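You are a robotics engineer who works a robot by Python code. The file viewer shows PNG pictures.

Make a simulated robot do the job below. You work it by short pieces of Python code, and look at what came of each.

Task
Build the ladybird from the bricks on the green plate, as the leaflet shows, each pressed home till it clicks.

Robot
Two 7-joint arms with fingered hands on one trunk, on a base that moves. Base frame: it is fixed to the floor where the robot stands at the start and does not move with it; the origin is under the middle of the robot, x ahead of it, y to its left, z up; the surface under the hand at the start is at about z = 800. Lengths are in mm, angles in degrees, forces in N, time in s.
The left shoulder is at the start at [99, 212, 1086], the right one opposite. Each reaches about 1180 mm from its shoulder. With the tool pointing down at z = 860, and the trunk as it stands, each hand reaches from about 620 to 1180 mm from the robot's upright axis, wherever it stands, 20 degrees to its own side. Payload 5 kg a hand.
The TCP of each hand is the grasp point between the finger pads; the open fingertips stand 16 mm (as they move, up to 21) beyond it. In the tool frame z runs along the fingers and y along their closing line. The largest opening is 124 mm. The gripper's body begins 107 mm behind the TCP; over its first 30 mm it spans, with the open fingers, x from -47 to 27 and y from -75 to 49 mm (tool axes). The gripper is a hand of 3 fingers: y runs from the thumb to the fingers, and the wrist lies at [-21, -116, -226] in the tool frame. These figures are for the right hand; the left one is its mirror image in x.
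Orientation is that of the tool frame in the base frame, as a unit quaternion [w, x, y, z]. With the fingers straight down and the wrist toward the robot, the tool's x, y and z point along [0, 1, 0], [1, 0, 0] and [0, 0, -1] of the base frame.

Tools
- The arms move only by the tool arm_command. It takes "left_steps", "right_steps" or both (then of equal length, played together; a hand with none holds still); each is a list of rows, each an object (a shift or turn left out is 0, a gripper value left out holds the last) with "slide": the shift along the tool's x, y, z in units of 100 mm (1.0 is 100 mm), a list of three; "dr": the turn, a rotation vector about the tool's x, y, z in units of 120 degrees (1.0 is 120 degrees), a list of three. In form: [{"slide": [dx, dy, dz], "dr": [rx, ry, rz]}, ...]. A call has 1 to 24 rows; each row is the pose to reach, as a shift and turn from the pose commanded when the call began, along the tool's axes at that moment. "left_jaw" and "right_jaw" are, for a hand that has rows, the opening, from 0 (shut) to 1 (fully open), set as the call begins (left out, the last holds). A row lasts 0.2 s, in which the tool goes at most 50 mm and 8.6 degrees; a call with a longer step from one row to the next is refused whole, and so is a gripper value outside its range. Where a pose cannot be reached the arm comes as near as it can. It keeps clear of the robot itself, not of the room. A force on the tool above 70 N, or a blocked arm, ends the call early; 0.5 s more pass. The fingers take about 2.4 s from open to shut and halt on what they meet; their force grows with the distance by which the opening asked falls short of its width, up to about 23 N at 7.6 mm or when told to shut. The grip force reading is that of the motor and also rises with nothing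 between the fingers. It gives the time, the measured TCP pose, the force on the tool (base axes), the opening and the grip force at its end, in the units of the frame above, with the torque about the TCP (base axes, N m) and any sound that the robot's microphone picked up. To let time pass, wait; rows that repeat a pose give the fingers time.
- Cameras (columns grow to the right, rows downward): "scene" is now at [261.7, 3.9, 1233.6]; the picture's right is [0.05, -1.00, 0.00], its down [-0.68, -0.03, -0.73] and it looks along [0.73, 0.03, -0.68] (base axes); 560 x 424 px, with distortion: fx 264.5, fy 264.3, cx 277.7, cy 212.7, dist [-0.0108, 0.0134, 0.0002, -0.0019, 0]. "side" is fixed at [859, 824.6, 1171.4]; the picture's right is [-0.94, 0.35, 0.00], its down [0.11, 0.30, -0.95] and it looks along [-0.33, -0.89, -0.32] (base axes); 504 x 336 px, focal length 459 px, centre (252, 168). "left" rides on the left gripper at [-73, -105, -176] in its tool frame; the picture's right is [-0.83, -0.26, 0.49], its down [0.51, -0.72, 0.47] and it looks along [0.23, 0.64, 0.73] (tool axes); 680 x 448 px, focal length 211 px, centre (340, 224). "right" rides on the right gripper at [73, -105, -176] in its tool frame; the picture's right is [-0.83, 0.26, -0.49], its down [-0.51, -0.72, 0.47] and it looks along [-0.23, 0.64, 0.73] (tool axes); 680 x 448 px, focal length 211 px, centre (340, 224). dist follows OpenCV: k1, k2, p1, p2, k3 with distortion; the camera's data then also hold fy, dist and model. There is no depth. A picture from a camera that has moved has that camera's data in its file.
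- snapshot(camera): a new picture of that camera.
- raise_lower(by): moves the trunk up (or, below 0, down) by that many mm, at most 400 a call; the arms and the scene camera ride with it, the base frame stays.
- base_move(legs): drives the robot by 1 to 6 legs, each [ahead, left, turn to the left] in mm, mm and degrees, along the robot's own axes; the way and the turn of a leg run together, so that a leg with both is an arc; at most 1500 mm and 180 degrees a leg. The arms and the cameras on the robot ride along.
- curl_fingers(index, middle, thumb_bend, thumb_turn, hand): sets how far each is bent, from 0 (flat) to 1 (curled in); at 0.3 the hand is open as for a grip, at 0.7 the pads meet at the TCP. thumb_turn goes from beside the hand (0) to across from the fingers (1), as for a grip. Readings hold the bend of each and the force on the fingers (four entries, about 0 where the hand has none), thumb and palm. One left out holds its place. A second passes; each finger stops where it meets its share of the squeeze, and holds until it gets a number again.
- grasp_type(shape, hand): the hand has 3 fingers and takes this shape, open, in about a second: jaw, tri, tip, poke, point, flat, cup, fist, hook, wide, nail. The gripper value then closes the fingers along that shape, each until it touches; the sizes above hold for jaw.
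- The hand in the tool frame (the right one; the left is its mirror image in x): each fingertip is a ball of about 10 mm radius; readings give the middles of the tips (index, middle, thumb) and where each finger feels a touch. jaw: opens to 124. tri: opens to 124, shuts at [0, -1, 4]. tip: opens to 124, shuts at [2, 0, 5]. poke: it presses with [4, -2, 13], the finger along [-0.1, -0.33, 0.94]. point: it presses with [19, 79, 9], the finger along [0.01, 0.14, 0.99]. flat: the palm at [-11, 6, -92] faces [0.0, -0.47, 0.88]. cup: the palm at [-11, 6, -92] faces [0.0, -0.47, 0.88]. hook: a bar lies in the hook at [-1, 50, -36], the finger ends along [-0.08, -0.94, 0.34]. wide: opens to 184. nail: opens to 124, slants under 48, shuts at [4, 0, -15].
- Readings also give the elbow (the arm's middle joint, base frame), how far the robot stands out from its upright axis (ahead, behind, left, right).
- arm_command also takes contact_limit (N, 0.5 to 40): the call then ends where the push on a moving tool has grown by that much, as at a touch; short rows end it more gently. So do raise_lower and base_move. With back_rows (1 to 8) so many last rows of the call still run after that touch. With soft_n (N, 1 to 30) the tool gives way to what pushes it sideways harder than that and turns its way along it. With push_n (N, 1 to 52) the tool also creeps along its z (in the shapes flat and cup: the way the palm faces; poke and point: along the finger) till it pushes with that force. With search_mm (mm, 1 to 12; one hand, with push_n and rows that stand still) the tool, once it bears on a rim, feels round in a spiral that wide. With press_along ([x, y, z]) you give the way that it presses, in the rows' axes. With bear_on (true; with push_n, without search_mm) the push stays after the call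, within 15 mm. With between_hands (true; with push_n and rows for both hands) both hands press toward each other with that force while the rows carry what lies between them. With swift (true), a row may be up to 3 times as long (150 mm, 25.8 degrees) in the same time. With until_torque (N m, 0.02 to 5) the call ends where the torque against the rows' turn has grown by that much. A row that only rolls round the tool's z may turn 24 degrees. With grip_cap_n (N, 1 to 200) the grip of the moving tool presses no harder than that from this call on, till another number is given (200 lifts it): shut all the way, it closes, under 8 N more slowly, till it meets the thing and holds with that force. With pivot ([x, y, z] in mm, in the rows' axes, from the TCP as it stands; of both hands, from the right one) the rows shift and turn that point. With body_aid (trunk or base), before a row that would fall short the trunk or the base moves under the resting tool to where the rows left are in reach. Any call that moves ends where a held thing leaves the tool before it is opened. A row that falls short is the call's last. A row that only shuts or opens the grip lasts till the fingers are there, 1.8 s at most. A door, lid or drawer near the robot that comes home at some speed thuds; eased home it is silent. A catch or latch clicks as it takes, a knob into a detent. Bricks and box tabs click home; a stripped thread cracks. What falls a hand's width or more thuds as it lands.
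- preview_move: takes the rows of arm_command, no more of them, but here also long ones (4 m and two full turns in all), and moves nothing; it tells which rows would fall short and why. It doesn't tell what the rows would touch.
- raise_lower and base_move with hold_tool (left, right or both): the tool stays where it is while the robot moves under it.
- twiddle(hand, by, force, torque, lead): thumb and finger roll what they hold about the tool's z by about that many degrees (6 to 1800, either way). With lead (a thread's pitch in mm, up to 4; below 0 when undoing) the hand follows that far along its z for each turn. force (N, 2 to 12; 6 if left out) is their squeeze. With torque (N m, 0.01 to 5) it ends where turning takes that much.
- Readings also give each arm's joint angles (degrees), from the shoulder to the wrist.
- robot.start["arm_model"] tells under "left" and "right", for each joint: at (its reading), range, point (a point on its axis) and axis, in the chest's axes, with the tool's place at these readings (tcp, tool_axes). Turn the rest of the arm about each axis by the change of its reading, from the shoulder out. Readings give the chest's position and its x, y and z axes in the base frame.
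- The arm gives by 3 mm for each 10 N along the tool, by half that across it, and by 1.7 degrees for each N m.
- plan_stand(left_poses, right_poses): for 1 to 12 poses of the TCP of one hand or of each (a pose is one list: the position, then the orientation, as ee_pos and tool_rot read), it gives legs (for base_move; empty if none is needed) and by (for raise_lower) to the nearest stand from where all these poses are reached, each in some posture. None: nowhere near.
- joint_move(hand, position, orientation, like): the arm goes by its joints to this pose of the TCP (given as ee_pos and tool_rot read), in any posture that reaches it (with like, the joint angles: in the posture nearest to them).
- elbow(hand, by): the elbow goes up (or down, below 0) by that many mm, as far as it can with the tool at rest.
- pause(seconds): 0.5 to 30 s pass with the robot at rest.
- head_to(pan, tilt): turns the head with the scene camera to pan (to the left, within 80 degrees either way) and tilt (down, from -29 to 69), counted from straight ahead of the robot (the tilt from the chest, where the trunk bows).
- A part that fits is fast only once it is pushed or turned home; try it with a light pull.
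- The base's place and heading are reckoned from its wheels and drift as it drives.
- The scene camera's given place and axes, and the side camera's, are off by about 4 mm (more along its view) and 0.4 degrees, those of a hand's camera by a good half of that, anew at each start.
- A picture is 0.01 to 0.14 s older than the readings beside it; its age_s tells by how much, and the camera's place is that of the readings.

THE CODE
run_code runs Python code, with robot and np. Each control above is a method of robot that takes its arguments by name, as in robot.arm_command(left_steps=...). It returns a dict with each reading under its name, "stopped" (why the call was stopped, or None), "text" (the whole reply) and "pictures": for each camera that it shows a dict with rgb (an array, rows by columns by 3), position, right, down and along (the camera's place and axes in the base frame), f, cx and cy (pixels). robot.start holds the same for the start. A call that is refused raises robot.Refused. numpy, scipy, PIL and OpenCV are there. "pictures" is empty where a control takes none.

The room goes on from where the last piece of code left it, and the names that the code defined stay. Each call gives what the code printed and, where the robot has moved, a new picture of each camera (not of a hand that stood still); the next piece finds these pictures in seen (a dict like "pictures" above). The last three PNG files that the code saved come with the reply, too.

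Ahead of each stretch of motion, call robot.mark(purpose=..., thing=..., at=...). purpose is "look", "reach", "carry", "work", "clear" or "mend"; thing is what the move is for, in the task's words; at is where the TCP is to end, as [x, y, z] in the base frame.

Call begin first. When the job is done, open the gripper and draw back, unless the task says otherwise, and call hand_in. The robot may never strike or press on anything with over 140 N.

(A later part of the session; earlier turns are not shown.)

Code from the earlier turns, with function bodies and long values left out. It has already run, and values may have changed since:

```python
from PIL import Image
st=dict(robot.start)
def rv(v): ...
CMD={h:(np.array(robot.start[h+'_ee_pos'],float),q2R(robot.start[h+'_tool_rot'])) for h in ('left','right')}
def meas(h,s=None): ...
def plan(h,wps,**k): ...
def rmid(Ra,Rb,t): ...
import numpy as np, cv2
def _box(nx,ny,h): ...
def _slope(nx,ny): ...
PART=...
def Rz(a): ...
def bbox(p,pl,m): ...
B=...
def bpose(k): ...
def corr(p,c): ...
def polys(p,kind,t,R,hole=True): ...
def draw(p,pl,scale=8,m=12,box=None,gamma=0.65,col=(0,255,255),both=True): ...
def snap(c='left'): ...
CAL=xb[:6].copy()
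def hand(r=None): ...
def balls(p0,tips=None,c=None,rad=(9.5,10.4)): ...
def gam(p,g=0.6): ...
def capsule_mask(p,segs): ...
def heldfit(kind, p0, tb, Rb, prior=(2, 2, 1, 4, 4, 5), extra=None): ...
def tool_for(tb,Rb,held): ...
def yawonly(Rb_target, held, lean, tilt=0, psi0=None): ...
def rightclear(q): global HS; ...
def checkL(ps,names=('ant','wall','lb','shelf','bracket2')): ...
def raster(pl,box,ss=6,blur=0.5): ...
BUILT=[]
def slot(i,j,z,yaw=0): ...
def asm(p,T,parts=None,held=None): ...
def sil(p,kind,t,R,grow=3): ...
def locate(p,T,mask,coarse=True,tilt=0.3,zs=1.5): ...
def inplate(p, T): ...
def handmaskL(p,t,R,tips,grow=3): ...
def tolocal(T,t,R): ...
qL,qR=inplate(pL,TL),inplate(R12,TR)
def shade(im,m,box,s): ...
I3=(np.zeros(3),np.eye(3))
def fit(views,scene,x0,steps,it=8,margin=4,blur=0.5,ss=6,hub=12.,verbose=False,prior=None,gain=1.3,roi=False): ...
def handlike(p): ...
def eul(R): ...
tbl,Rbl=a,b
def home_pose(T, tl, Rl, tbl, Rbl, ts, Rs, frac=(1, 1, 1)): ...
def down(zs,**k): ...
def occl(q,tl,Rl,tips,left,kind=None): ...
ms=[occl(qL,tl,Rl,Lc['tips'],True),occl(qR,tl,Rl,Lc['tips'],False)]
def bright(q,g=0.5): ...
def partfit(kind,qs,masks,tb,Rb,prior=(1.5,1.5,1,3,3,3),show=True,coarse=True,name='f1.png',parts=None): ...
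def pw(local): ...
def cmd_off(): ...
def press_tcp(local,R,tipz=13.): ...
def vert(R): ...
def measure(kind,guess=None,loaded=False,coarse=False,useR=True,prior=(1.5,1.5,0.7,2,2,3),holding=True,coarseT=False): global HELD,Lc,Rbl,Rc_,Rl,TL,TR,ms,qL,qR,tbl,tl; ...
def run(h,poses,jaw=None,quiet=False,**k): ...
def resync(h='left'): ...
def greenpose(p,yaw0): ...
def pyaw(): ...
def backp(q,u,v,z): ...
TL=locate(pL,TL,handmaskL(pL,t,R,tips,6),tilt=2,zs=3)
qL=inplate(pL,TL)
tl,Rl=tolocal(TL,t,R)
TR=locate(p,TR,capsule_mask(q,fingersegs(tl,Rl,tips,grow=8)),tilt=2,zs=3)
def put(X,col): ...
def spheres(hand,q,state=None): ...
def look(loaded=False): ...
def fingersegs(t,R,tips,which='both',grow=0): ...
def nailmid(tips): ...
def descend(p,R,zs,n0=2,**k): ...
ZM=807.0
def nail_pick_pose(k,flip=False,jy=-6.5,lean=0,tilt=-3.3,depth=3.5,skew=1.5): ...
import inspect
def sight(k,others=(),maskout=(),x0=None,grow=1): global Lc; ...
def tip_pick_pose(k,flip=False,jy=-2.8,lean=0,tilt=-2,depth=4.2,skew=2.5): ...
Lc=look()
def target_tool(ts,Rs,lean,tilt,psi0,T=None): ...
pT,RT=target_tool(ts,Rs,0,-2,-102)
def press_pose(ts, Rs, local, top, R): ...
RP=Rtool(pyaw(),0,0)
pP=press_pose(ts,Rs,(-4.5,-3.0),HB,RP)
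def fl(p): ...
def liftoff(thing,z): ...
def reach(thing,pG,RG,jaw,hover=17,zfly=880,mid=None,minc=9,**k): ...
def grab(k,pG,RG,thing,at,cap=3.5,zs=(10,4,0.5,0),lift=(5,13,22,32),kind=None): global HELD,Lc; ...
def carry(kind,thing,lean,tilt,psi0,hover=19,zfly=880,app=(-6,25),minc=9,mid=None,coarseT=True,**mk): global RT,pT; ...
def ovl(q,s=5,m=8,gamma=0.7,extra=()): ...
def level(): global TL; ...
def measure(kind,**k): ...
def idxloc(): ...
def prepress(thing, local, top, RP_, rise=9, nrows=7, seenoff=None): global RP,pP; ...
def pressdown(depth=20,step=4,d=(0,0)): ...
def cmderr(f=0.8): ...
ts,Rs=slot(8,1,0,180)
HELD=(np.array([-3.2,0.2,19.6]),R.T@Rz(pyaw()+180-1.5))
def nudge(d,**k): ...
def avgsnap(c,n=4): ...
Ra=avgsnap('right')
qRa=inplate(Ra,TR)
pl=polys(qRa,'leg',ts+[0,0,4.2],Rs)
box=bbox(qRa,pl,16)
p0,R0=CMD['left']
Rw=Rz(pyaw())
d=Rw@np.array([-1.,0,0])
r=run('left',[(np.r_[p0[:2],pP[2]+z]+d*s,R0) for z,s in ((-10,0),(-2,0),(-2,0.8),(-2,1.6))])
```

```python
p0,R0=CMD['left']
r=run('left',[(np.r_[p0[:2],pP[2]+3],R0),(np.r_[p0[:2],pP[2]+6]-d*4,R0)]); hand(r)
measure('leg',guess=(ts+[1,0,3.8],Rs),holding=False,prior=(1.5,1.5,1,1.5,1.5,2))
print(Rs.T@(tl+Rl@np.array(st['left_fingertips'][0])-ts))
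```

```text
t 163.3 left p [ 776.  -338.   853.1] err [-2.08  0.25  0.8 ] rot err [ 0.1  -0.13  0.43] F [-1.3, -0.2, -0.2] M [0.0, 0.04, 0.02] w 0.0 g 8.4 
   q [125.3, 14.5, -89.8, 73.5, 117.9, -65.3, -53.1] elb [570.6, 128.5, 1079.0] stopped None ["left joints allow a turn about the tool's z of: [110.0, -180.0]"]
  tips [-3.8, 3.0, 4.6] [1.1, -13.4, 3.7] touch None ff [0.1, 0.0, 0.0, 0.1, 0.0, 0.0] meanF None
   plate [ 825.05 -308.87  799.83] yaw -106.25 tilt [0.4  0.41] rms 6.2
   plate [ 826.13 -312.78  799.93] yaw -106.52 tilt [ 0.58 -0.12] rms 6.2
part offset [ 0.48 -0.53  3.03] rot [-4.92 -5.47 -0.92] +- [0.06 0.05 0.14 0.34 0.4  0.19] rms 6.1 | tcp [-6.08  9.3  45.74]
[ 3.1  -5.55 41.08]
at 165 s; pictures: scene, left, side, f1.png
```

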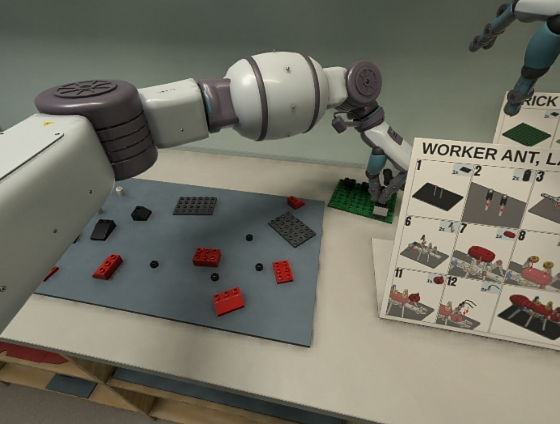

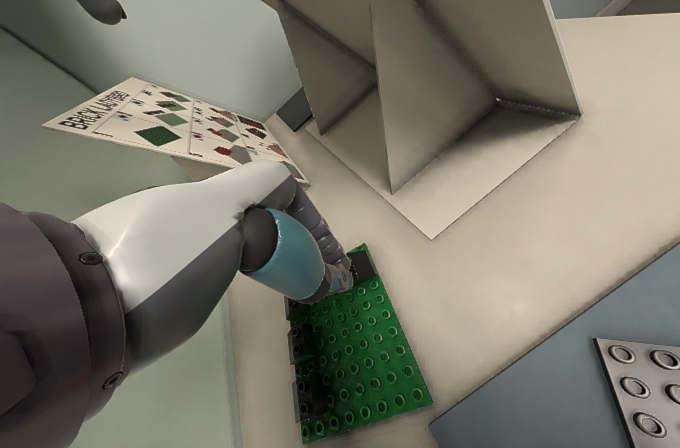

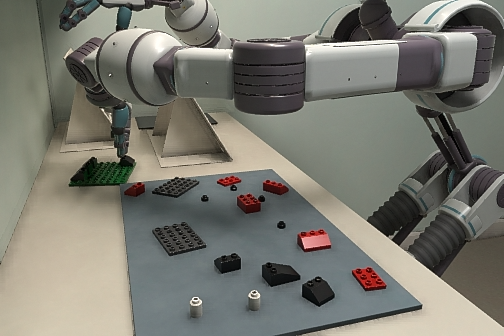

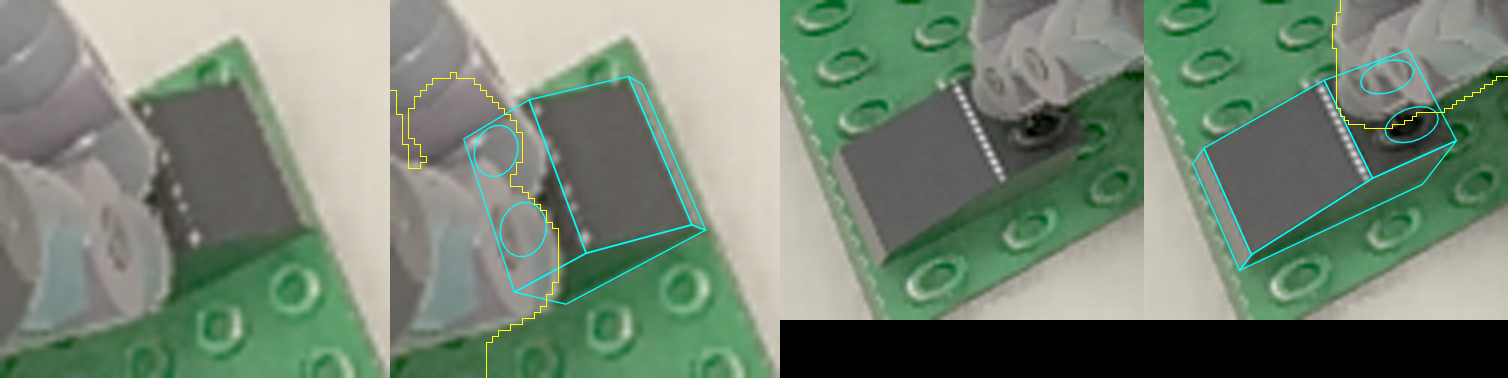

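```python
p0,R0=CMD['left']
pP[:2]=(p0+Rw@np.array([4.0,-1.0,0]))[:2]
r=run('left',[(pP+[0,0,z],RP) for z in (3,-1,-5,-9,-13,-17,-20)]); hand(r); print(idxloc())
measure('leg',guess=(ts+[0,0,0.5],Rs),holding=False,loaded=True,prior=(1,1,1.5,2,2,2))
```

```text
t 169.1 left p [ 773.2 -339.4  840.1] err [-2.8   2.41 13.8 ] rot err [-0.06 -0.45  0.54] F [-3.9, 5.2, 25.3] M [0.13, 0.04, 0.01] w 0.0 g 5.5 
   q [124.6, 14.3, -90.6, 73.7, 117.4, -64.0, -53.2] elb [571.2, 125.4, 1074.1] stopped None ["left joints allow a turn about the tool's z of: [120.0, -180.0]", 'heard: click']
  tips [-5.2, 0.2, 3.6] [2.0, -12.0, 4.3] touch [[-3.9, -0.7, 10.8], None, [0.7, -7.9, 10.0]] ff [12.8, 0.0, 0.0, 0.0, 19.6, 0.0] meanF None
[ 3.61 -1.42 29.62]
   plate [ 825.67 -308.47  799.19] yaw -106.06 tilt [0.27 0.05] rms 5.8
   plate [ 826.21 -313.16  799.94] yaw -106.56 tilt [ 0.75 -0.  ] rms 6.6
part offset [ 0.35 -0.54 -0.04] rot [-2.59 -0.26 -0.45] +- [0.05 0.06 0.14 0.55 0.36 0.19] rms 5.8 | tcp [-3.58  6.25 34.01]
at 169 s; pictures: scene, left, side, f1.png
```

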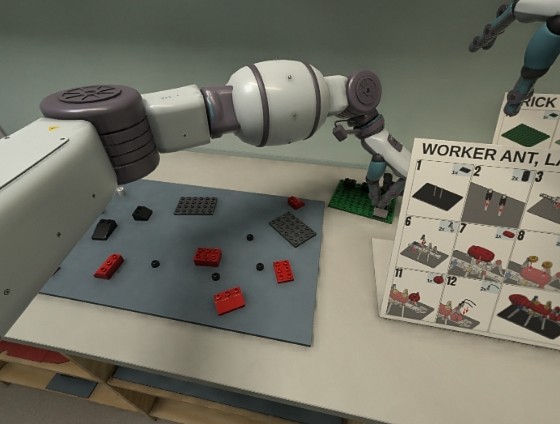

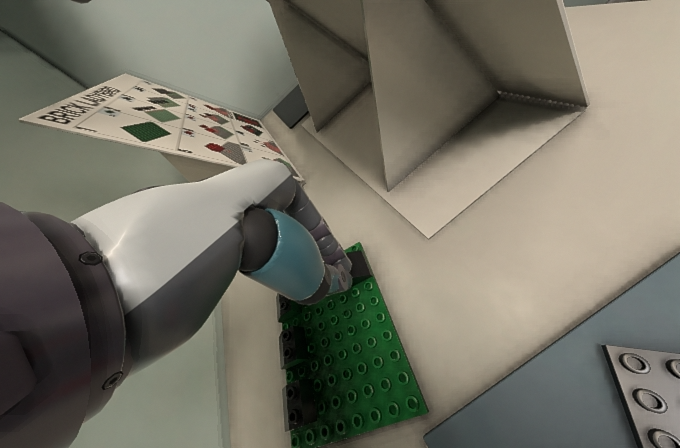

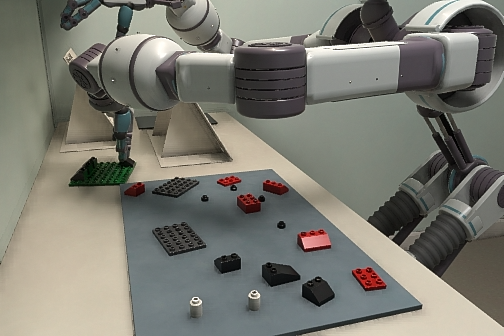

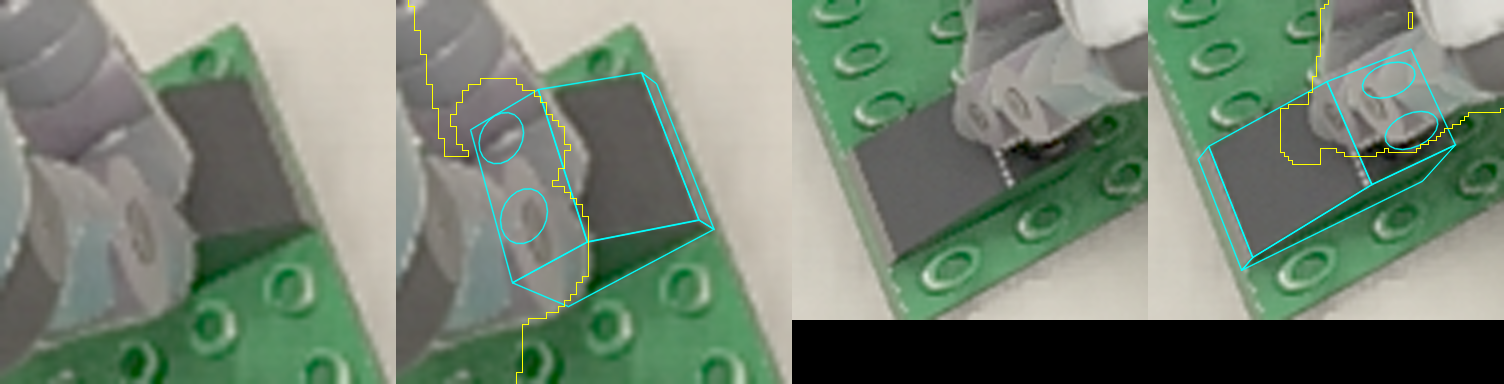

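```python
BUILT.append(('leg',ts,Rs))
liftoff('leg 4 (black slope)',858)
B['E'][1:]=[678.8,228.4,-174.3]
pG,RG=tip_pick_pose('E',flip=True,depth=3.5); print(pG)
def reach(thing,pG,RG,jaw,hover=17,zfly=880,mid=None,minc=9,fr=(0.05,1.0),**k):
    p0,R0=CMD['left']; d=pG-p0; L=np.linalg.norm(d[:2]); f=min(0.3,45/L)
    wps=[(np.r_[p0[:2]+f*d[:2],max(zfly,p0[2])],rmid(R0,RG,fr[0]),30)]+(mid or [])+[(np.r_[pG[:2]-0.5*f*d[:2],max(zfly-8,pG[2]+hover+18)],rmid(R0,RG,fr[1]),20),(pG+[0,0,hover],RG)]
    ps=plan('left',wps); c=checkL(ps)
    if c<minc or len(ps)>24: print('NOT RUN'); return None
    robot.mark(purpose='reach',thing=thing,at=fl(pG))
    r=run('left',ps,jaw=jaw,**k); hand(r); return r
r=reach('leg 5 (black slope)',pG,RG,0.39,fr=(0.03,0.96))
if r: sight('E',others=('head','F'),grow=0)
```

```text
[679.12 232.28 826.93]
17 rows {'ant': (48, 7), 'lb': (160, 5), 'wall': (115, 10), 'shelf': (177, 12), 'bracket2': (160, 10)} right arm 146 elbow z 1088 q [ 140.   81. -108.  125.   56.  -63.   61.] ikerr 0.0
t 173.9 left p [678.7 232.6 844.1] err [-0.42  0.32  0.17] rot err [ 0.02  0.05 -0.09] F [0.7, -0.2, -0.6] M [-0.04, 0.01, -0.03] w 45.8 g 0.1 
   q [137.2, 81.2, -104.7, 124.7, 55.8, -63.7, 60.8] elb [206.9, 513.6, 1097.4] stopped None ["left joints allow a turn about the tool's z of: [220.0, -110.0]"]
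  tips [0.1, 32.8, 5.0] [-0.1, -35.0, 4.4] touch None ff [0.0, 0.1, 0.0, 0.1, 0.0, 0.0] meanF None
E [ 678.57  228.64 -174.25] was [ 678.8  228.4 -174.3] rms 5.2 tool-cmd [-0.58  0.25  0.3 ]
head [614.94 287.19  92.81] [614.6 288.1  92.7]
F [586.8  349.33  19.49] [588.1 350.9  20.4]
at 174 s; pictures: scene, left, side, f1.png
```

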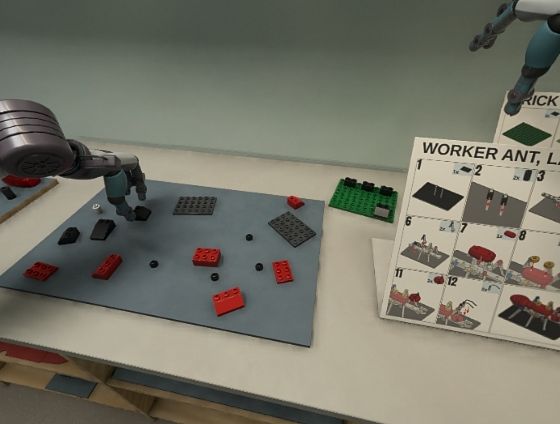

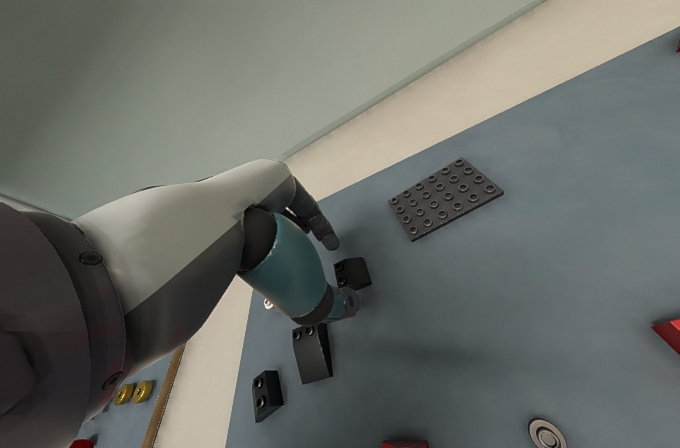

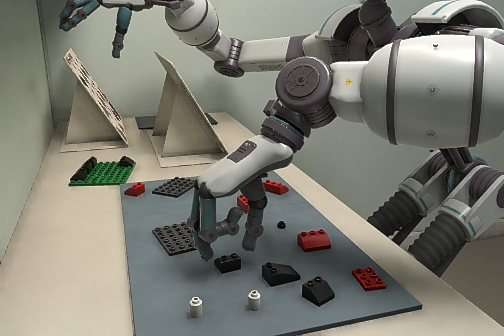

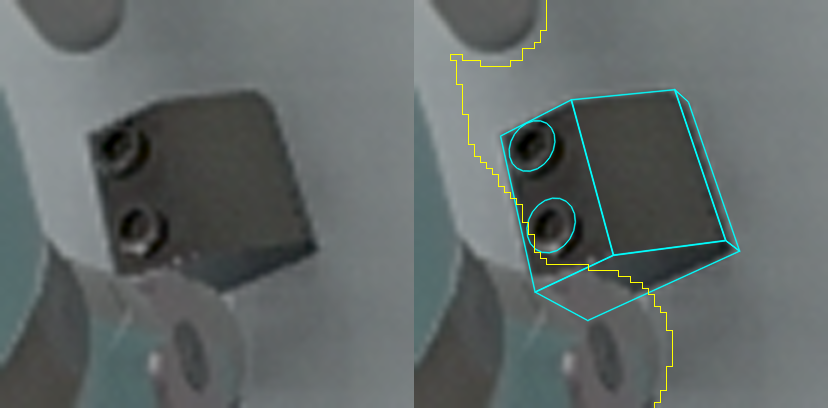

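```python
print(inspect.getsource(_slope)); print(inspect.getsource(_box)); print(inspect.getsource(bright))
Ra=avgsnap('right',6)
TR=locate(Ra,(np.r_[TR[0][:2],800.3],Rz(-106.5)),None,coarse=True,tilt=0.6); qRa=inplate(Ra,TR)
pl=asm(qRa,I3); box=bbox(qRa,pl,4); print(box)
pl=polys(qRa,'leg',ts,Rs); box=bbox(qRa,pl,16); Image.fromarray(draw(qRa,pl,8,box=box,gamma=0.6)).save('c.png')
pl=sum([polys(qRa,*b) for b in BUILT[:3]],[]); box=bbox(qRa,pl,10); Image.fromarray(draw(qRa,pl,8,box=box,gamma=0.6)).save('b.png')
```

```text
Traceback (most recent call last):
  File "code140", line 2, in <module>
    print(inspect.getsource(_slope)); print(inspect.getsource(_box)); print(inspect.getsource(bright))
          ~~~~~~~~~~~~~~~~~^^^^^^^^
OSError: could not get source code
at 174 s; pictures: none, as the robot has not moved
```

```python
Ra=avgsnap('right',6)
TR=locate(Ra,(np.r_[TR[0][:2],800.3],Rz(-106.5)),None,coarse=True,tilt=0.6); qRa=inplate(Ra,TR)
pl=asm(qRa,I3); box=bbox(qRa,pl,4); print(box)
pl=polys(qRa,'leg',ts,Rs); box=bbox(qRa,pl,16); Image.fromarray(draw(qRa,pl,8,box=box,gamma=0.6)).save('c.png')
pl=sum([polys(qRa,*b) for b in BUILT[:3]],[]); box=bbox(qRa,pl,10); Image.fromarray(draw(qRa,pl,8,box=box,gamma=0.6)).save('b.png')
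```

```text
   plate [ 826.83 -315.04  800.96] yaw -106.33 tilt [0.13 0.24] rms 6.0
(0, 264, 183, 431)
at 174 s; pictures: c.png, b.png
```

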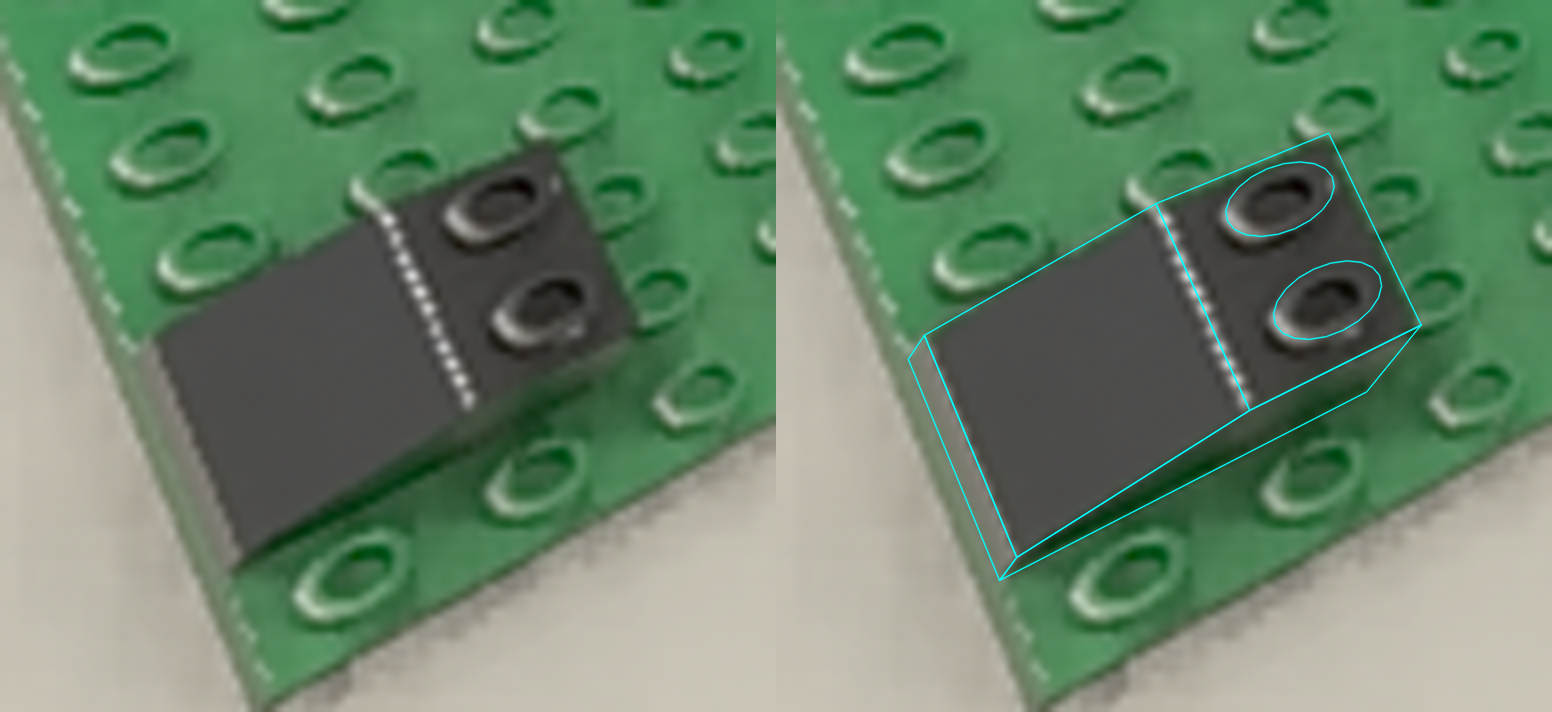

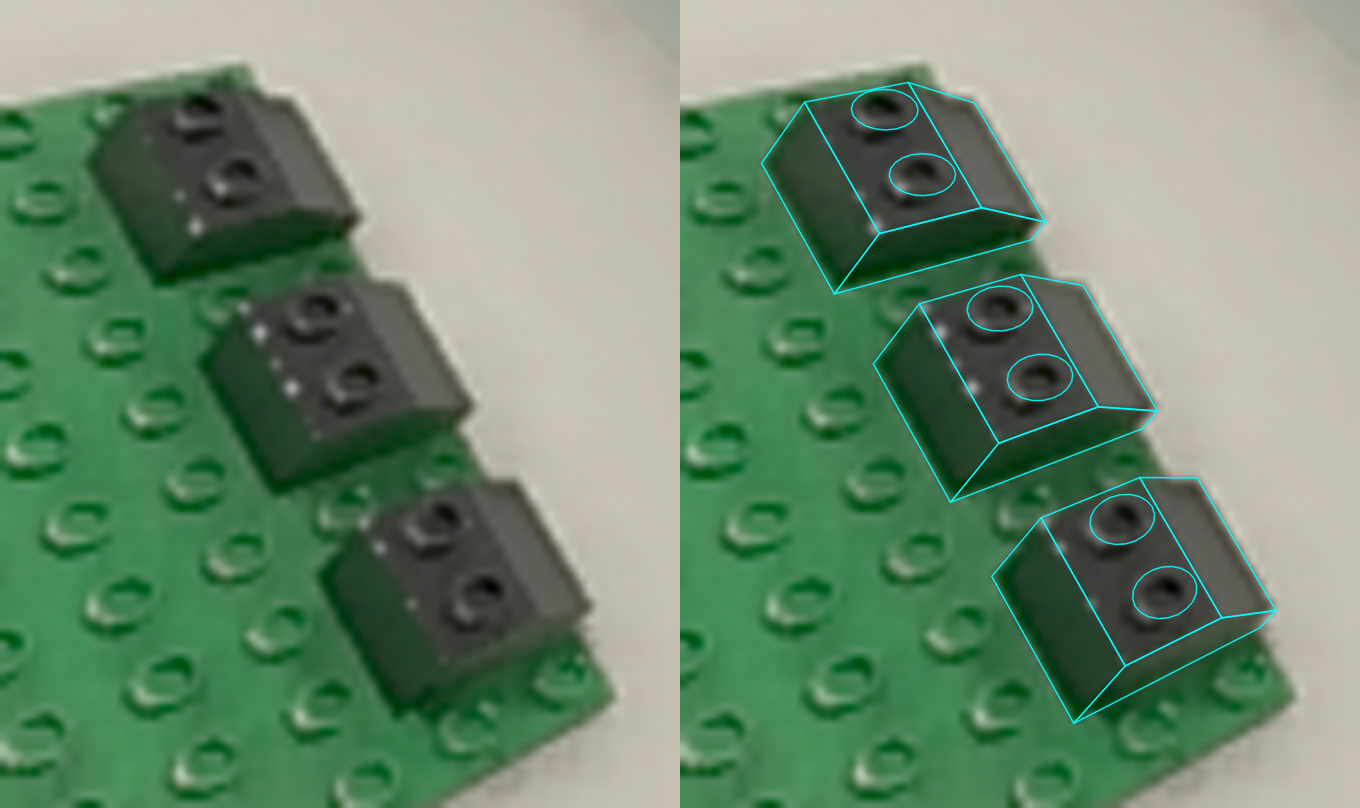

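```python
def slope_part(nx,ny,g=0.2,lip=6.2,j0=0.,h=19.2,gt=None,sr=4.8,sh=4.4):
    gt=g if gt is None else gt
    a=8*nx-g; b=8*ny-g; bt=8*ny-gt; yb=-8*ny+16+j0
    prof=[(-b,0),(bt,0),(bt,lip),(yb,h),(-b,h)]
    F=[(np.array([[s*a,y,z] for y,z in prof]),np.array([float(s),0,0])) for s in(-1,1)]
    for (y0,z0),(y1,z1) in zip(prof,prof[1:]+prof[:1]):
        n=np.array([0,z1-z0,-(y1-y0)],float); n/=np.linalg.norm(n)
        F.append((np.array([[-a,y0,z0],[-a,y1,z1],[a,y1,z1],[a,y0,z0]]),n))
    return dict(faces=F,cyl=[(16*(i-(nx-1)/2),-8*ny+8,h,sr,sh) for i in range(nx)],h=19.2,size=(16*nx,16*ny))
PART0=dict(PART)
Le=look(); Le['rgb']=avgsnap('left',4)['rgb']; pE=corr(Le,CAL); mE=handmaskL(pE,*Le['tool'],Le['tips'],1)
qRb=bright(qRa); pEb=bright(pE)
def scene(x,p):
    PART['leg']=slope_part(2,2,x[0],x[1],x[2],x[3],x[4],x[5],x[6])
    if p is qRb:
        return asm(p,(x[7:10],rv(np.radians(x[10:13]))))
    return polys(p,'leg',np.array([x[13],x[14],ZM]),Rz(x[15]))
x0=np.r_[0.2,6.2,0,19.2,0.2,4.8,4.4,np.zeros(6),B['E'][1:]]
x,e,s_=fit([(qRb,None),(pEb,mE)],scene,x0,[.25,.5,.4,.4,.3,.2,.4,.3,.3,.3,.3,.3,.25,.3,.3,.8],it=8,ss=5,margin=3,prior=np.r_[1,3,2,1,1,.5,1,2,2,1.5,.6,.6,1,2,2,3])
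print(x,e,s_)
PART['leg']=PART0['leg']
```

```text
[  -0.      6.31    0.18   18.33    0.42    4.81    5.07    0.02   -0.04    0.16    0.12   -0.03   -0.02  678.77  229.41 -174.68] 6.551328594928636 [0.03 0.09 0.12 0.1  0.04 0.06 0.13 0.04 0.04 0.08 0.04 0.03 0.02 0.06 0.07 0.26]
at 174 s; pictures: none, as the robot has not moved
```

```python
kw=dict(g=0.05,lip=6.3,j0=0.15,h=18.45,gt=0.4,sh=5.0)
PART.update(leg=slope_part(2,2,**kw),tail=slope_part(2,2,**kw),side=slope_part(3,2,**kw),head=slope_part(2,3,**kw))
print(PART0['head']['cyl'],PART['head']['cyl'],PART0['head']['faces'][0][0].round(1).tolist(),PART['head']['faces'][0][0].round(1).tolist())
sight('E',grow=0)
TR=locate(Ra,TR,None,coarse=False,tilt=0.6)
pG,RG=tip_pick_pose('E',flip=True,depth=3.5); pG=pG-cmderr()*[1,1,0.6]; print(pG)
ts,Rs=slot(5,1,0,180)
def grab(k,pG,RG,thing,at,cap=3.5,zs=(10,4,0.5,0),lift=(5,13,22,32),kind=None):
    kind=kind or B[k][0]
    global HELD,Lc
    r=descend(pG,RG,list(zs))
    r=run('left',[(pG,RG)],jaw=0.0,grip_cap_n=cap); hand(r)
    t,R=meas('left'); t=0.5*(t+pG+cmd_e); tb,Rb=bpose(k); H0=(R.T@(tb-t),R.T@Rb)
    robot.mark(purpose='carry',thing=thing,at=fl(at))
    r=run('left',[(pG+[0,0,z],RG) for z in lift]); hand(r)
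    Lc=look(); t,R=Lc['tool']; tb,Rb,im=heldfit(kind,Lc,t+R@H0[0],R@H0[1],prior=(1.5,1.5,0.4,1.5,1.5,3)); Image.fromarray(im).save('a.png'); print(tb,eul(Rb)); HELD=(R.T@(tb-t),R.T@Rb); print('HELD',HELD[0],'expected',H0[0])
    return r
cmd_e=cmderr()
r=grab('E',pG,RG,'leg 5 (black slope)',pw(ts)+[0,0,30])
```

```text
[(-8.0, -16, 19.2, 4.8, 4.4), (8.0, -16, 19.2, 4.8, 4.4)] [(-8.0, -16, 18.45, 4.8, 5.0), (8.0, -16, 18.45, 4.8, 5.0)] [[-15.8, -23.8, 0.0], [-15.8, 23.8, 0.0], [-15.8, 23.8, 6.2], [-15.8, -8.0, 19.2], [-15.8, -23.8, 19.2]] [[-16.0, -24.0, 0.0], [-16.0, 23.6, 0.0], [-16.0, 23.6, 6.3], [-16.0, -7.8, 18.4], [-16.0, -24.0, 18.4]]
E [ 678.78  229.3  -174.82] was [ 678.6  228.6 -174.3] rms 4.9 tool-cmd [-0.58  0.25  0.3 ]
   plate [ 826.8  -315.11  801.18] yaw -106.40 tilt [0.02 0.38] rms 6.0
[679.6  232.98 826.79]
t 175.1 left p [678.  233.2 828. ] err [-1.6   0.22  1.21] rot err [ 0.21 -0.26  0.02] F [0.6, -0.4, 0.2] M [0.0, 0.04, -0.01] w 45.8 g 0.1 
   q [137.5, 81.1, -107.8, 124.5, 53.4, -61.4, 61.9] elb [209.0, 510.9, 1098.9] stopped None ["left joints allow a turn about the tool's z of: [220.0, -110.0]"]
  tips [0.1, 32.8, 5.0] [-0.1, -35.0, 4.4] touch None ff [0.0, 0.1, 0.1, 0.0, 0.0, 0.0] meanF None
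  above target [-1.6   0.22  1.21]
t 176.6 left p [677.9 233.3 828.1] err [-1.7   0.32  1.31] rot err [ 0.3  -0.33 -0.14] F [-0.2, 0.1, 0.2] M [-0.01, -0.03, 0.03] w 25.3 g 3.5 
   q [137.4, 81.1, -107.8, 124.5, 53.4, -61.4, 61.9] elb [209.0, 510.9, 1098.9] stopped None ["left joints allow a turn about the tool's z of: [220.0, -110.0]"]
  tips [-1.9, 22.1, 6.0] [-0.2, -26.1, 3.3] touch [[-1.9, 14.6, 4.9], None, [0.2, -17.1, 3.8]] ff [4.4, 0.0, 0.0, 0.1, 4.3, 0.0] meanF [-0.12, 0.14, 0.31]
t 177.9 left p [677.9 233.9 860.1] err [-1.7   0.92  1.31] rot err [ 0.3  -0.33 -0.14] F [0.3, -0.4, 0.4] M [-0.04, 0.04, 0.03] w 25.0 g 3.3 
   q [139.0, 81.6, -105.0, 124.8, 57.0, -64.1, 59.4] elb [207.1, 510.9, 1105.0] stopped None ["left joints allow a turn about the tool's z of: [220.0, -110.0]"]
  tips [-1.9, 22.1, 6.0] [-0.2, -26.1, 3.3] touch [[-1.9, 14.9, 4.9], None, [-0.6, -18.2, 4.1]] ff [4.2, 0.0, 0.0, 0.0, 4.2, 0.0] meanF None
held fit [ 0.33  0.28  0.06 -1.3  -1.31  0.53] +- [0.12 0.1  0.17 0.4  0.35 0.23] rms 2.9
[677.81 229.41 839.24] [  -2.      1.92 -174.26]
HELD [-3.97 -1.76 20.39] expected [-4.03 -1.11 20.52]
at 178 s; pictures: scene, left, side, f1.png, a.png
```

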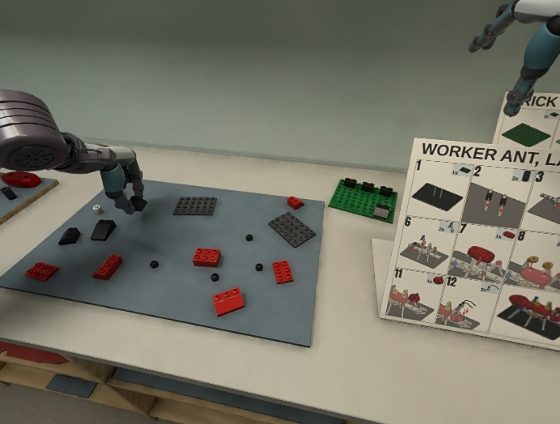

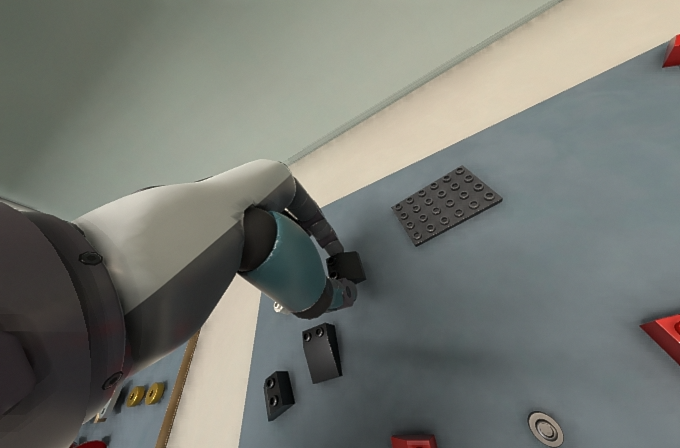

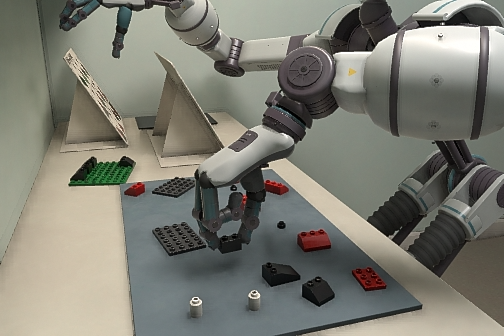

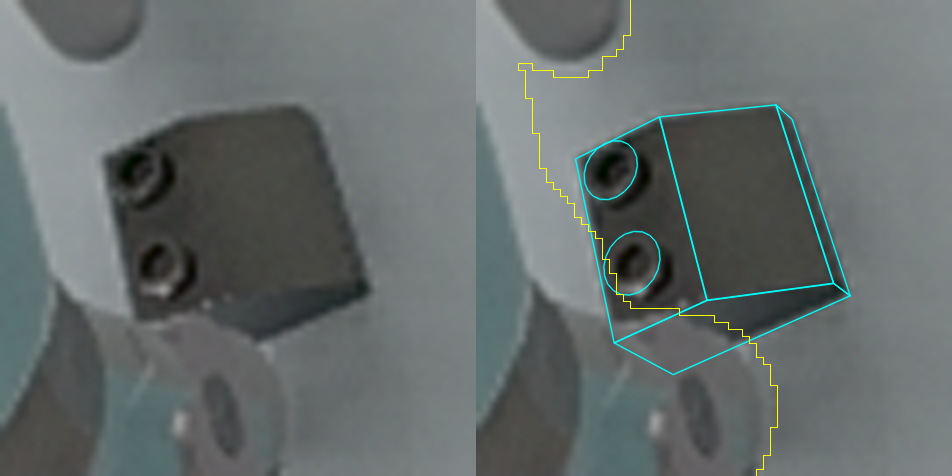

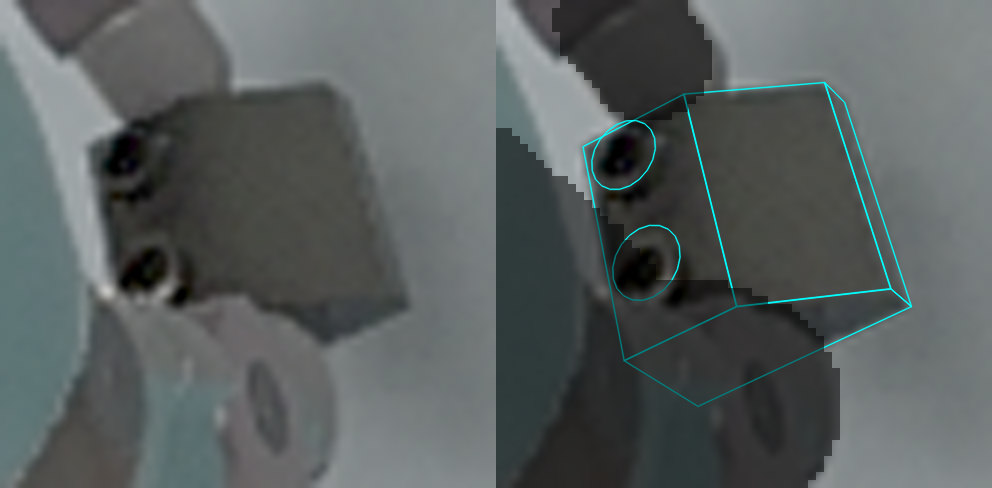

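```python
def measure(kind,guess=None,loaded=False,coarse=False,useR=True,prior=(1.5,1.5,0.7,2,2,3),holding=True,coarseT=True,fixR=False,navg=2,show=True):
    global TL,TR,qL,qR,tl,Rl,tbl,Rbl,HELD,Lc,Rc_,ms
    level()
    Lc=look(loaded); 
    if navg>1: Lc['rgb']=np.mean([Lc['rgb']]+[snap('left')['rgb'] for _ in range(navg-1)],0).round().astype('u1')
    t,R=Lc['tool']; pL=corr(Lc,CAL); tips=Lc['tips']
    tb,Rb=(t+R@HELD[0],R@HELD[1]) if guess is None else (TL[0]+TL[1]@guess[0],TL[1]@guess[1])
    TL=locate(pL,TL,handmaskL(pL,t,R,tips)*sil(pL,kind,tb,Rb,4),coarse=coarseT)
    qL=inplate(pL,TL); tl,Rl=tolocal(TL,t,R); tbl,Rbl=tolocal(TL,tb,Rb) if guess is None else guess
    qs,ms=[qL],[occl(qL,tl,Rl,tips,True)]
    if useR:
        Rc_=avgsnap('right',navg); q=inplate(Rc_,TR); m=capsule_mask(q,fingersegs(tl,Rl,tips,grow=4))*sil(q,kind,tbl,Rbl,5)
        T2=shiftonly(Rc_,TR,m); 
        if not fixR: TR=T2
        qR=inplate(Rc_,TR); qs.append(qR); ms.append(occl(qR,tl,Rl,tips,False))
    tbl,Rbl,s_,e=partfit(kind,qs,ms,tbl,Rbl,prior=prior,coarse=coarse or guess is not None,show=show)
    if holding: HELD=(Rl.T@(tbl-tl),Rl.T@Rbl)
    print('part offset',tbl-ts,'rot',eul(Rbl@Rs.T),'+-',s_,'rms',round(e,1),'| tcp',tl-ts)
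def shiftonly(p,T,mask):
    # the plate only slides on the table: keep height and tilt as seen in free view
    m=lambda x:(T[0]+T[1]@np.r_[x[:2],0],T[1]@Rz(x[2]))
    x,e,s_=fit([(p,mask)],lambda x,p:asm(p,m(x)),np.zeros(3),[.8,.8,.5],blur=1.4,it=5,ss=3,hub=25,margin=4)
    x,e,s_=fit([(p,mask)],lambda x,p:asm(p,m(x)),x,[.3,.3,.25],it=6,ss=4,margin=3)
    print('   right: plate slid',x,'rms %.1f'%e); return m(x)
def carry(kind,thing,lean,tilt,psi0,hover=19,zfly=880,app=(-6,25),minc=9,mid=None,fr=(0.12,1.0),**mk):
    global pT,RT
    pT,RT=target_tool(ts,Rs,lean,tilt,psi0); print('target',pT,eul(RT@HELD[1]))
    p0,R0=CMD['left']; d=pT-p0; L=np.linalg.norm(d[:2]); f=min(0.3,40/L); zf=max(zfly,pT[2]+hover+30)
    ps=plan('left',[(np.r_[p0[:2]+f*d[:2],zf],rmid(R0,RT,fr[0]),30)]+(mid or [])+[(np.r_[pT[:2]+app,zf-5],rmid(R0,RT,fr[1]),25),(pT+[0,0,hover],RT)])
    c=checkL(ps)
    if c<minc or len(ps)>24: print('NOT RUN'); return None
    robot.mark(purpose='carry',thing=thing,at=fl(pT+[0,0,5]))
    r=run('left',ps); hand(r)
    if not r['stopped']: measure(kind,**mk)
    return r
r=carry('leg','leg 5 (black slope)',0,-2.5,-104,hover=21,app=(3,25),fixR=True,coarse=True)
```

```text
target [ 783.17 -297.01  826.03] [-0.17 -1.69 73.93]
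16 rows {'ant': (62, 7), 'lb': (186, 5), 'wall': (103, 10), 'shelf': (178, 12), 'bracket2': (129, 10)} right arm 183 elbow z 1080 q [125.  20. -91.  76. 121. -63. -55.] ikerr 0.2
t 181.6 left p [ 782.3 -294.8  847.3] err [-0.87  2.21  0.27] rot err [ 0.05 -0.2  -0.02] F [-0.2, 0.4, -0.4] M [-0.05, 0.02, 0.01] w 24.9 g 3.7 
   q [124.7, 19.7, -90.3, 76.4, 120.1, -63.4, -55.0] elb [559.8, 172.4, 1078.6] stopped None ["left joints allow a turn about the tool's z of: [120.0, -220.0]"]
  tips [-1.9, 22.1, 6.0] [-0.4, -26.6, 4.4] touch [[-1.0, 15.1, 4.4], None, [-1.7, -17.1, 4.1]] ff [4.0, 0.0, 0.0, 0.0, 3.9, 0.0] meanF None
   plate [ 825.73 -310.42  798.69] yaw -105.40 tilt [0.59 0.05] rms 6.4
   right: plate slid [-0.14 -0.06  0.04] rms 5.8
part offset [-3.91 -3.9  22.62] rot [-3.49 -0.35 -0.07] +- [0.08 0.05 0.11 0.37 0.5  0.23] rms 5.9 | tcp [-2.73  1.89 41.75]
at 182 s; pictures: scene, left, side, f1.png
```

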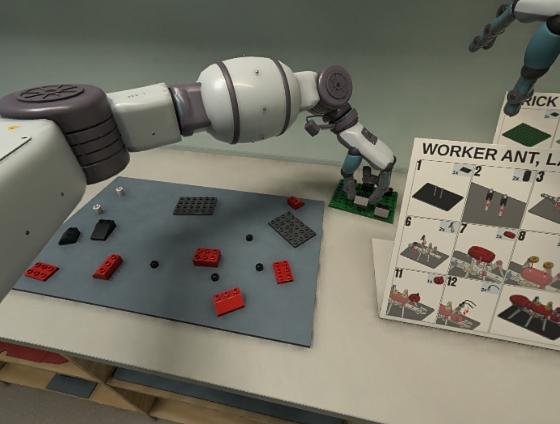

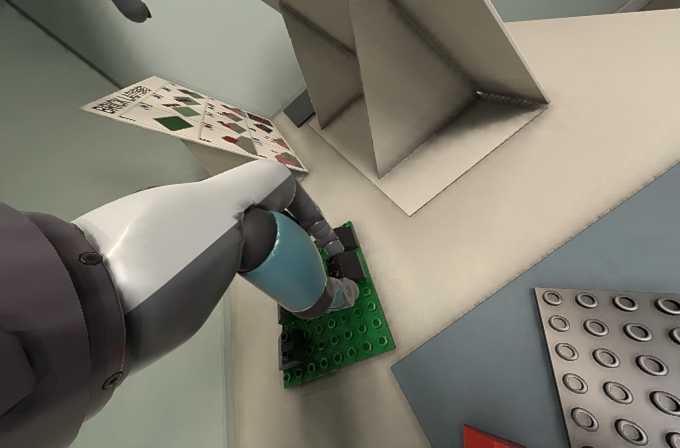

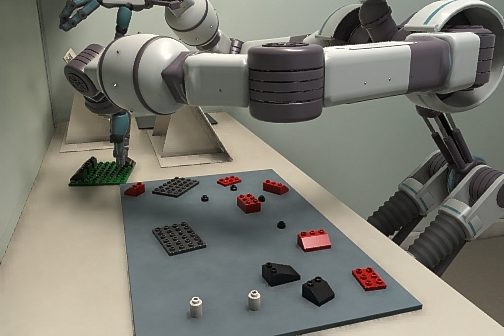

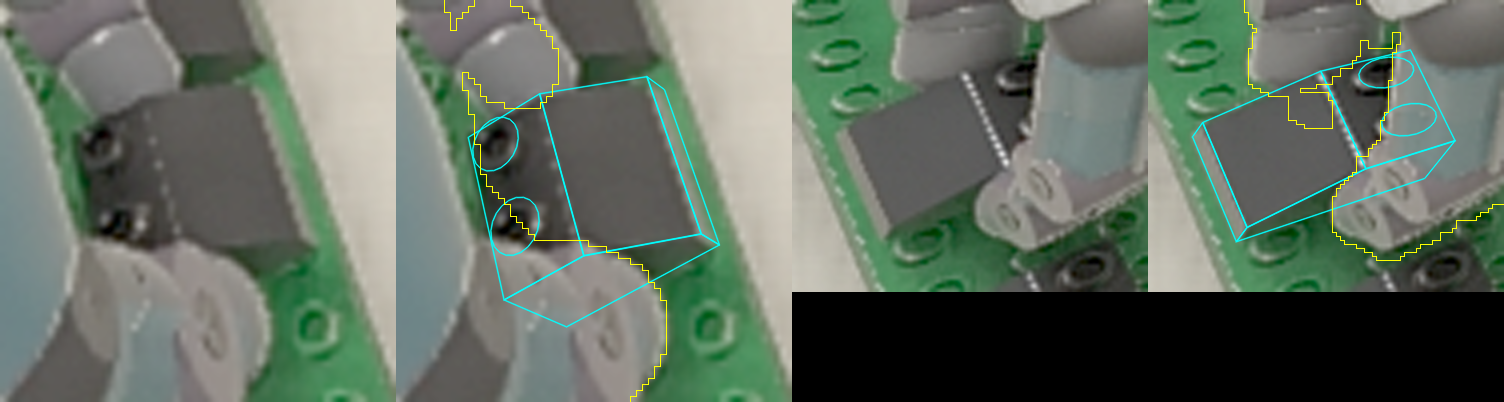

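```python
pL=corr(Lc,CAL); t,R=Lc['tool']; mk=handmaskL(pL,t,R,Lc['tips'])*sil(pL,'leg',TL[0]+TL[1]@tbl,TL[1]@Rbl,4)
pl=asm(qL,I3); box=bbox(qL,pl,6); Image.fromarray(shade(draw(qL,pl,5,box=box,gamma=0.7),mk,box,5)).save('c.png')
T2=locate(pL,(np.array([825.7,-309.3,799.2]),Rz(-106.2)),mk,coarse=False)
T3=locate(pL,(np.array([825.7,-309.3,799.2]),Rz(-106.2)),mk,coarse=False,tilt=0.1,zs=0.5)
```

```text
plate [ 825.73 -310.05  799.5 ] yaw -105.37 tilt [ 0.15 -0.01] rms 6.6
   plate [ 825.79 -310.16  799.39] yaw -105.37 tilt [0.1  0.07] rms 6.6
at 182 s; pictures: c.png
```

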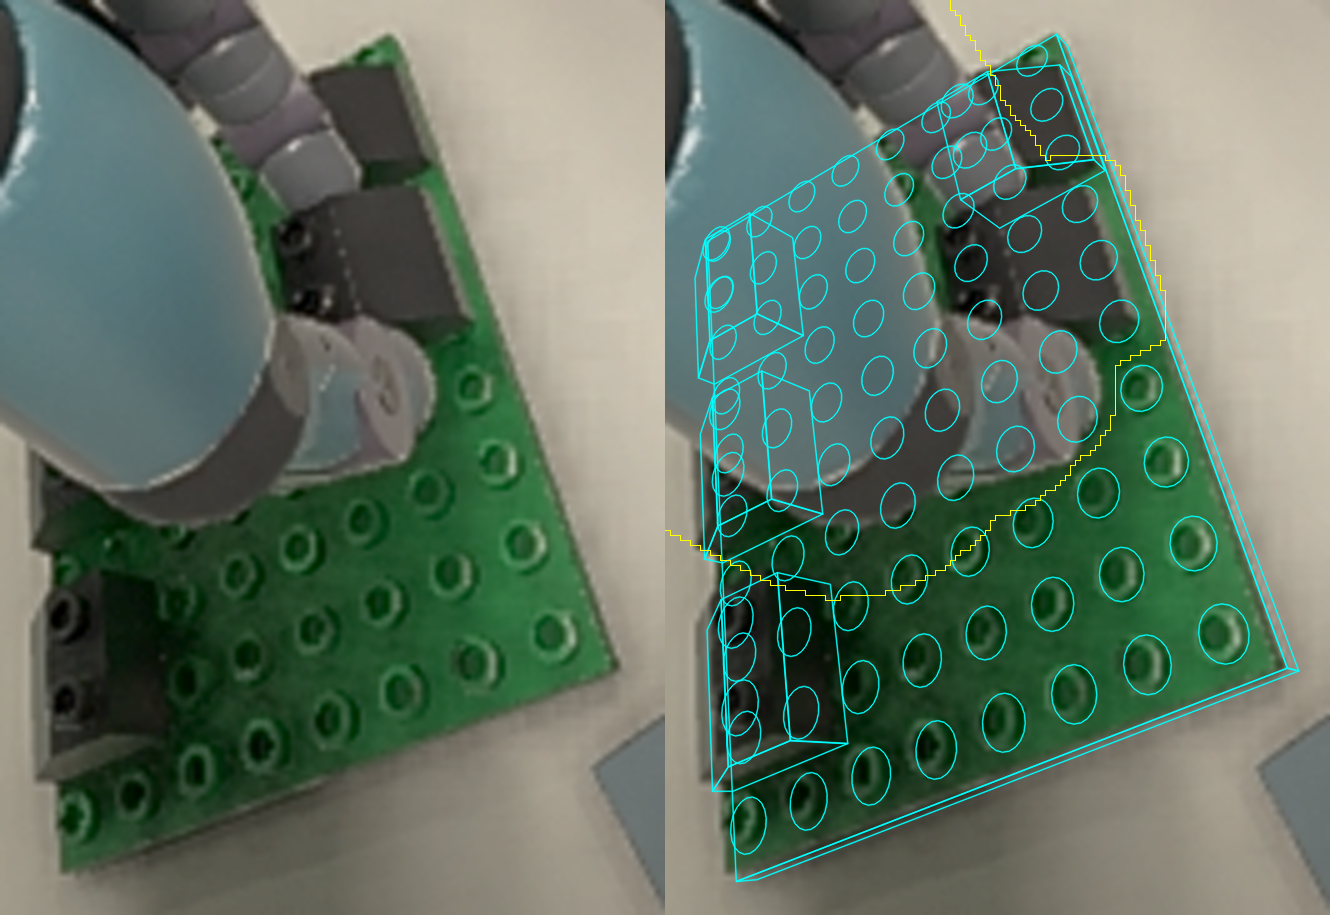

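```python
def box_part(nx,ny,h,g=0.2,z0=0.,sr=4.8,sh=4.4,hp=None):
    a=8*nx-g; b=8*ny-g; F=[]
    for ax,s in ((0,-1),(0,1),(1,-1),(1,1)):
        n=np.zeros(3); n[ax]=s
        F.append((np.array([[s*a,-b,z0],[s*a,b,z0],[s*a,b,h],[s*a,-b,h]]) if ax==0 else np.array([[-a,s*b,z0],[a,s*b,z0],[a,s*b,h],[-a,s*b,h]]),n))
    for z,s in((z0,-1),(h,1)): F.append((np.array([[-a,-b,z],[a,-b,z],[a,b,z],[-a,b,z]]),np.array([0,0,float(s)])))
    return dict(faces=F,cyl=[(16*(i-(nx-1)/2),16*(j-(ny-1)/2),h,sr,sh) for i in range(nx) for j in range(ny)],h=hp or h,size=(16*nx,16*ny))
print([f[1] for f in PART0['green']['faces']])
qRa=inplate(Ra,TR); q0=inplate(pL,(np.array([825.7,-309.3,799.4]),Rz(-106.2)))
def scene(x,p):
    PART['green']=box_part(10,8,6.4+x[4],x[0],x[1],x[2],x[3]-x[4],hp=6.4)
    y=x[5:11] if p is qRa else x[11:17]
    return asm(p,(y[:3],rv(np.radians(y[3:]))))
x0=np.r_[0.5,2.5,4.8,4.4,0,np.zeros(12)]
x,e,s_=fit([(qRa,None),(q0,mk)],scene,x0,[.25,.5,.2,.4,.3]+[.3,.3,.3,.3,.3,.25]*2,it=7,ss=4,margin=3,prior=np.r_[1,3,.5,1,.5,[2,2,1.5,.4,.4,1]*2])
print(x,e,s_)
pl=scene(x,q0); box=bbox(q0,pl,6); Image.fromarray(shade(draw(q0,pl,5,box=box,gamma=0.7),mk,box,5)).save('c.png')
pl=scene(x,qRa); box=bbox(qRa,pl,6); Image.fromarray(draw(qRa,pl,5,box=box,gamma=0.7)).save('b.png')
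xg=x; PART['green']=PART0['green']
```

```text
[array([-1., -0., -0.]), array([1., 0., 0.]), array([ 0.,  0., -1.]), array([0., 1., 0.]), array([-0.,  0.,  1.]), array([ 0., -1.,  0.])]
[ 0.96 -1.83  4.79  4.19  0.36  0.32 -0.52  0.98 -0.15  0.16  0.1   0.16 -0.55  1.45  0.12 -0.01  0.87] 6.150598362439887 [0.03 0.12 0.02 0.05 0.06 0.03 0.03 0.06 0.03 0.03 0.01 0.06 0.08 0.11 0.08 0.08 0.04]
at 182 s; pictures: c.png, b.png
```

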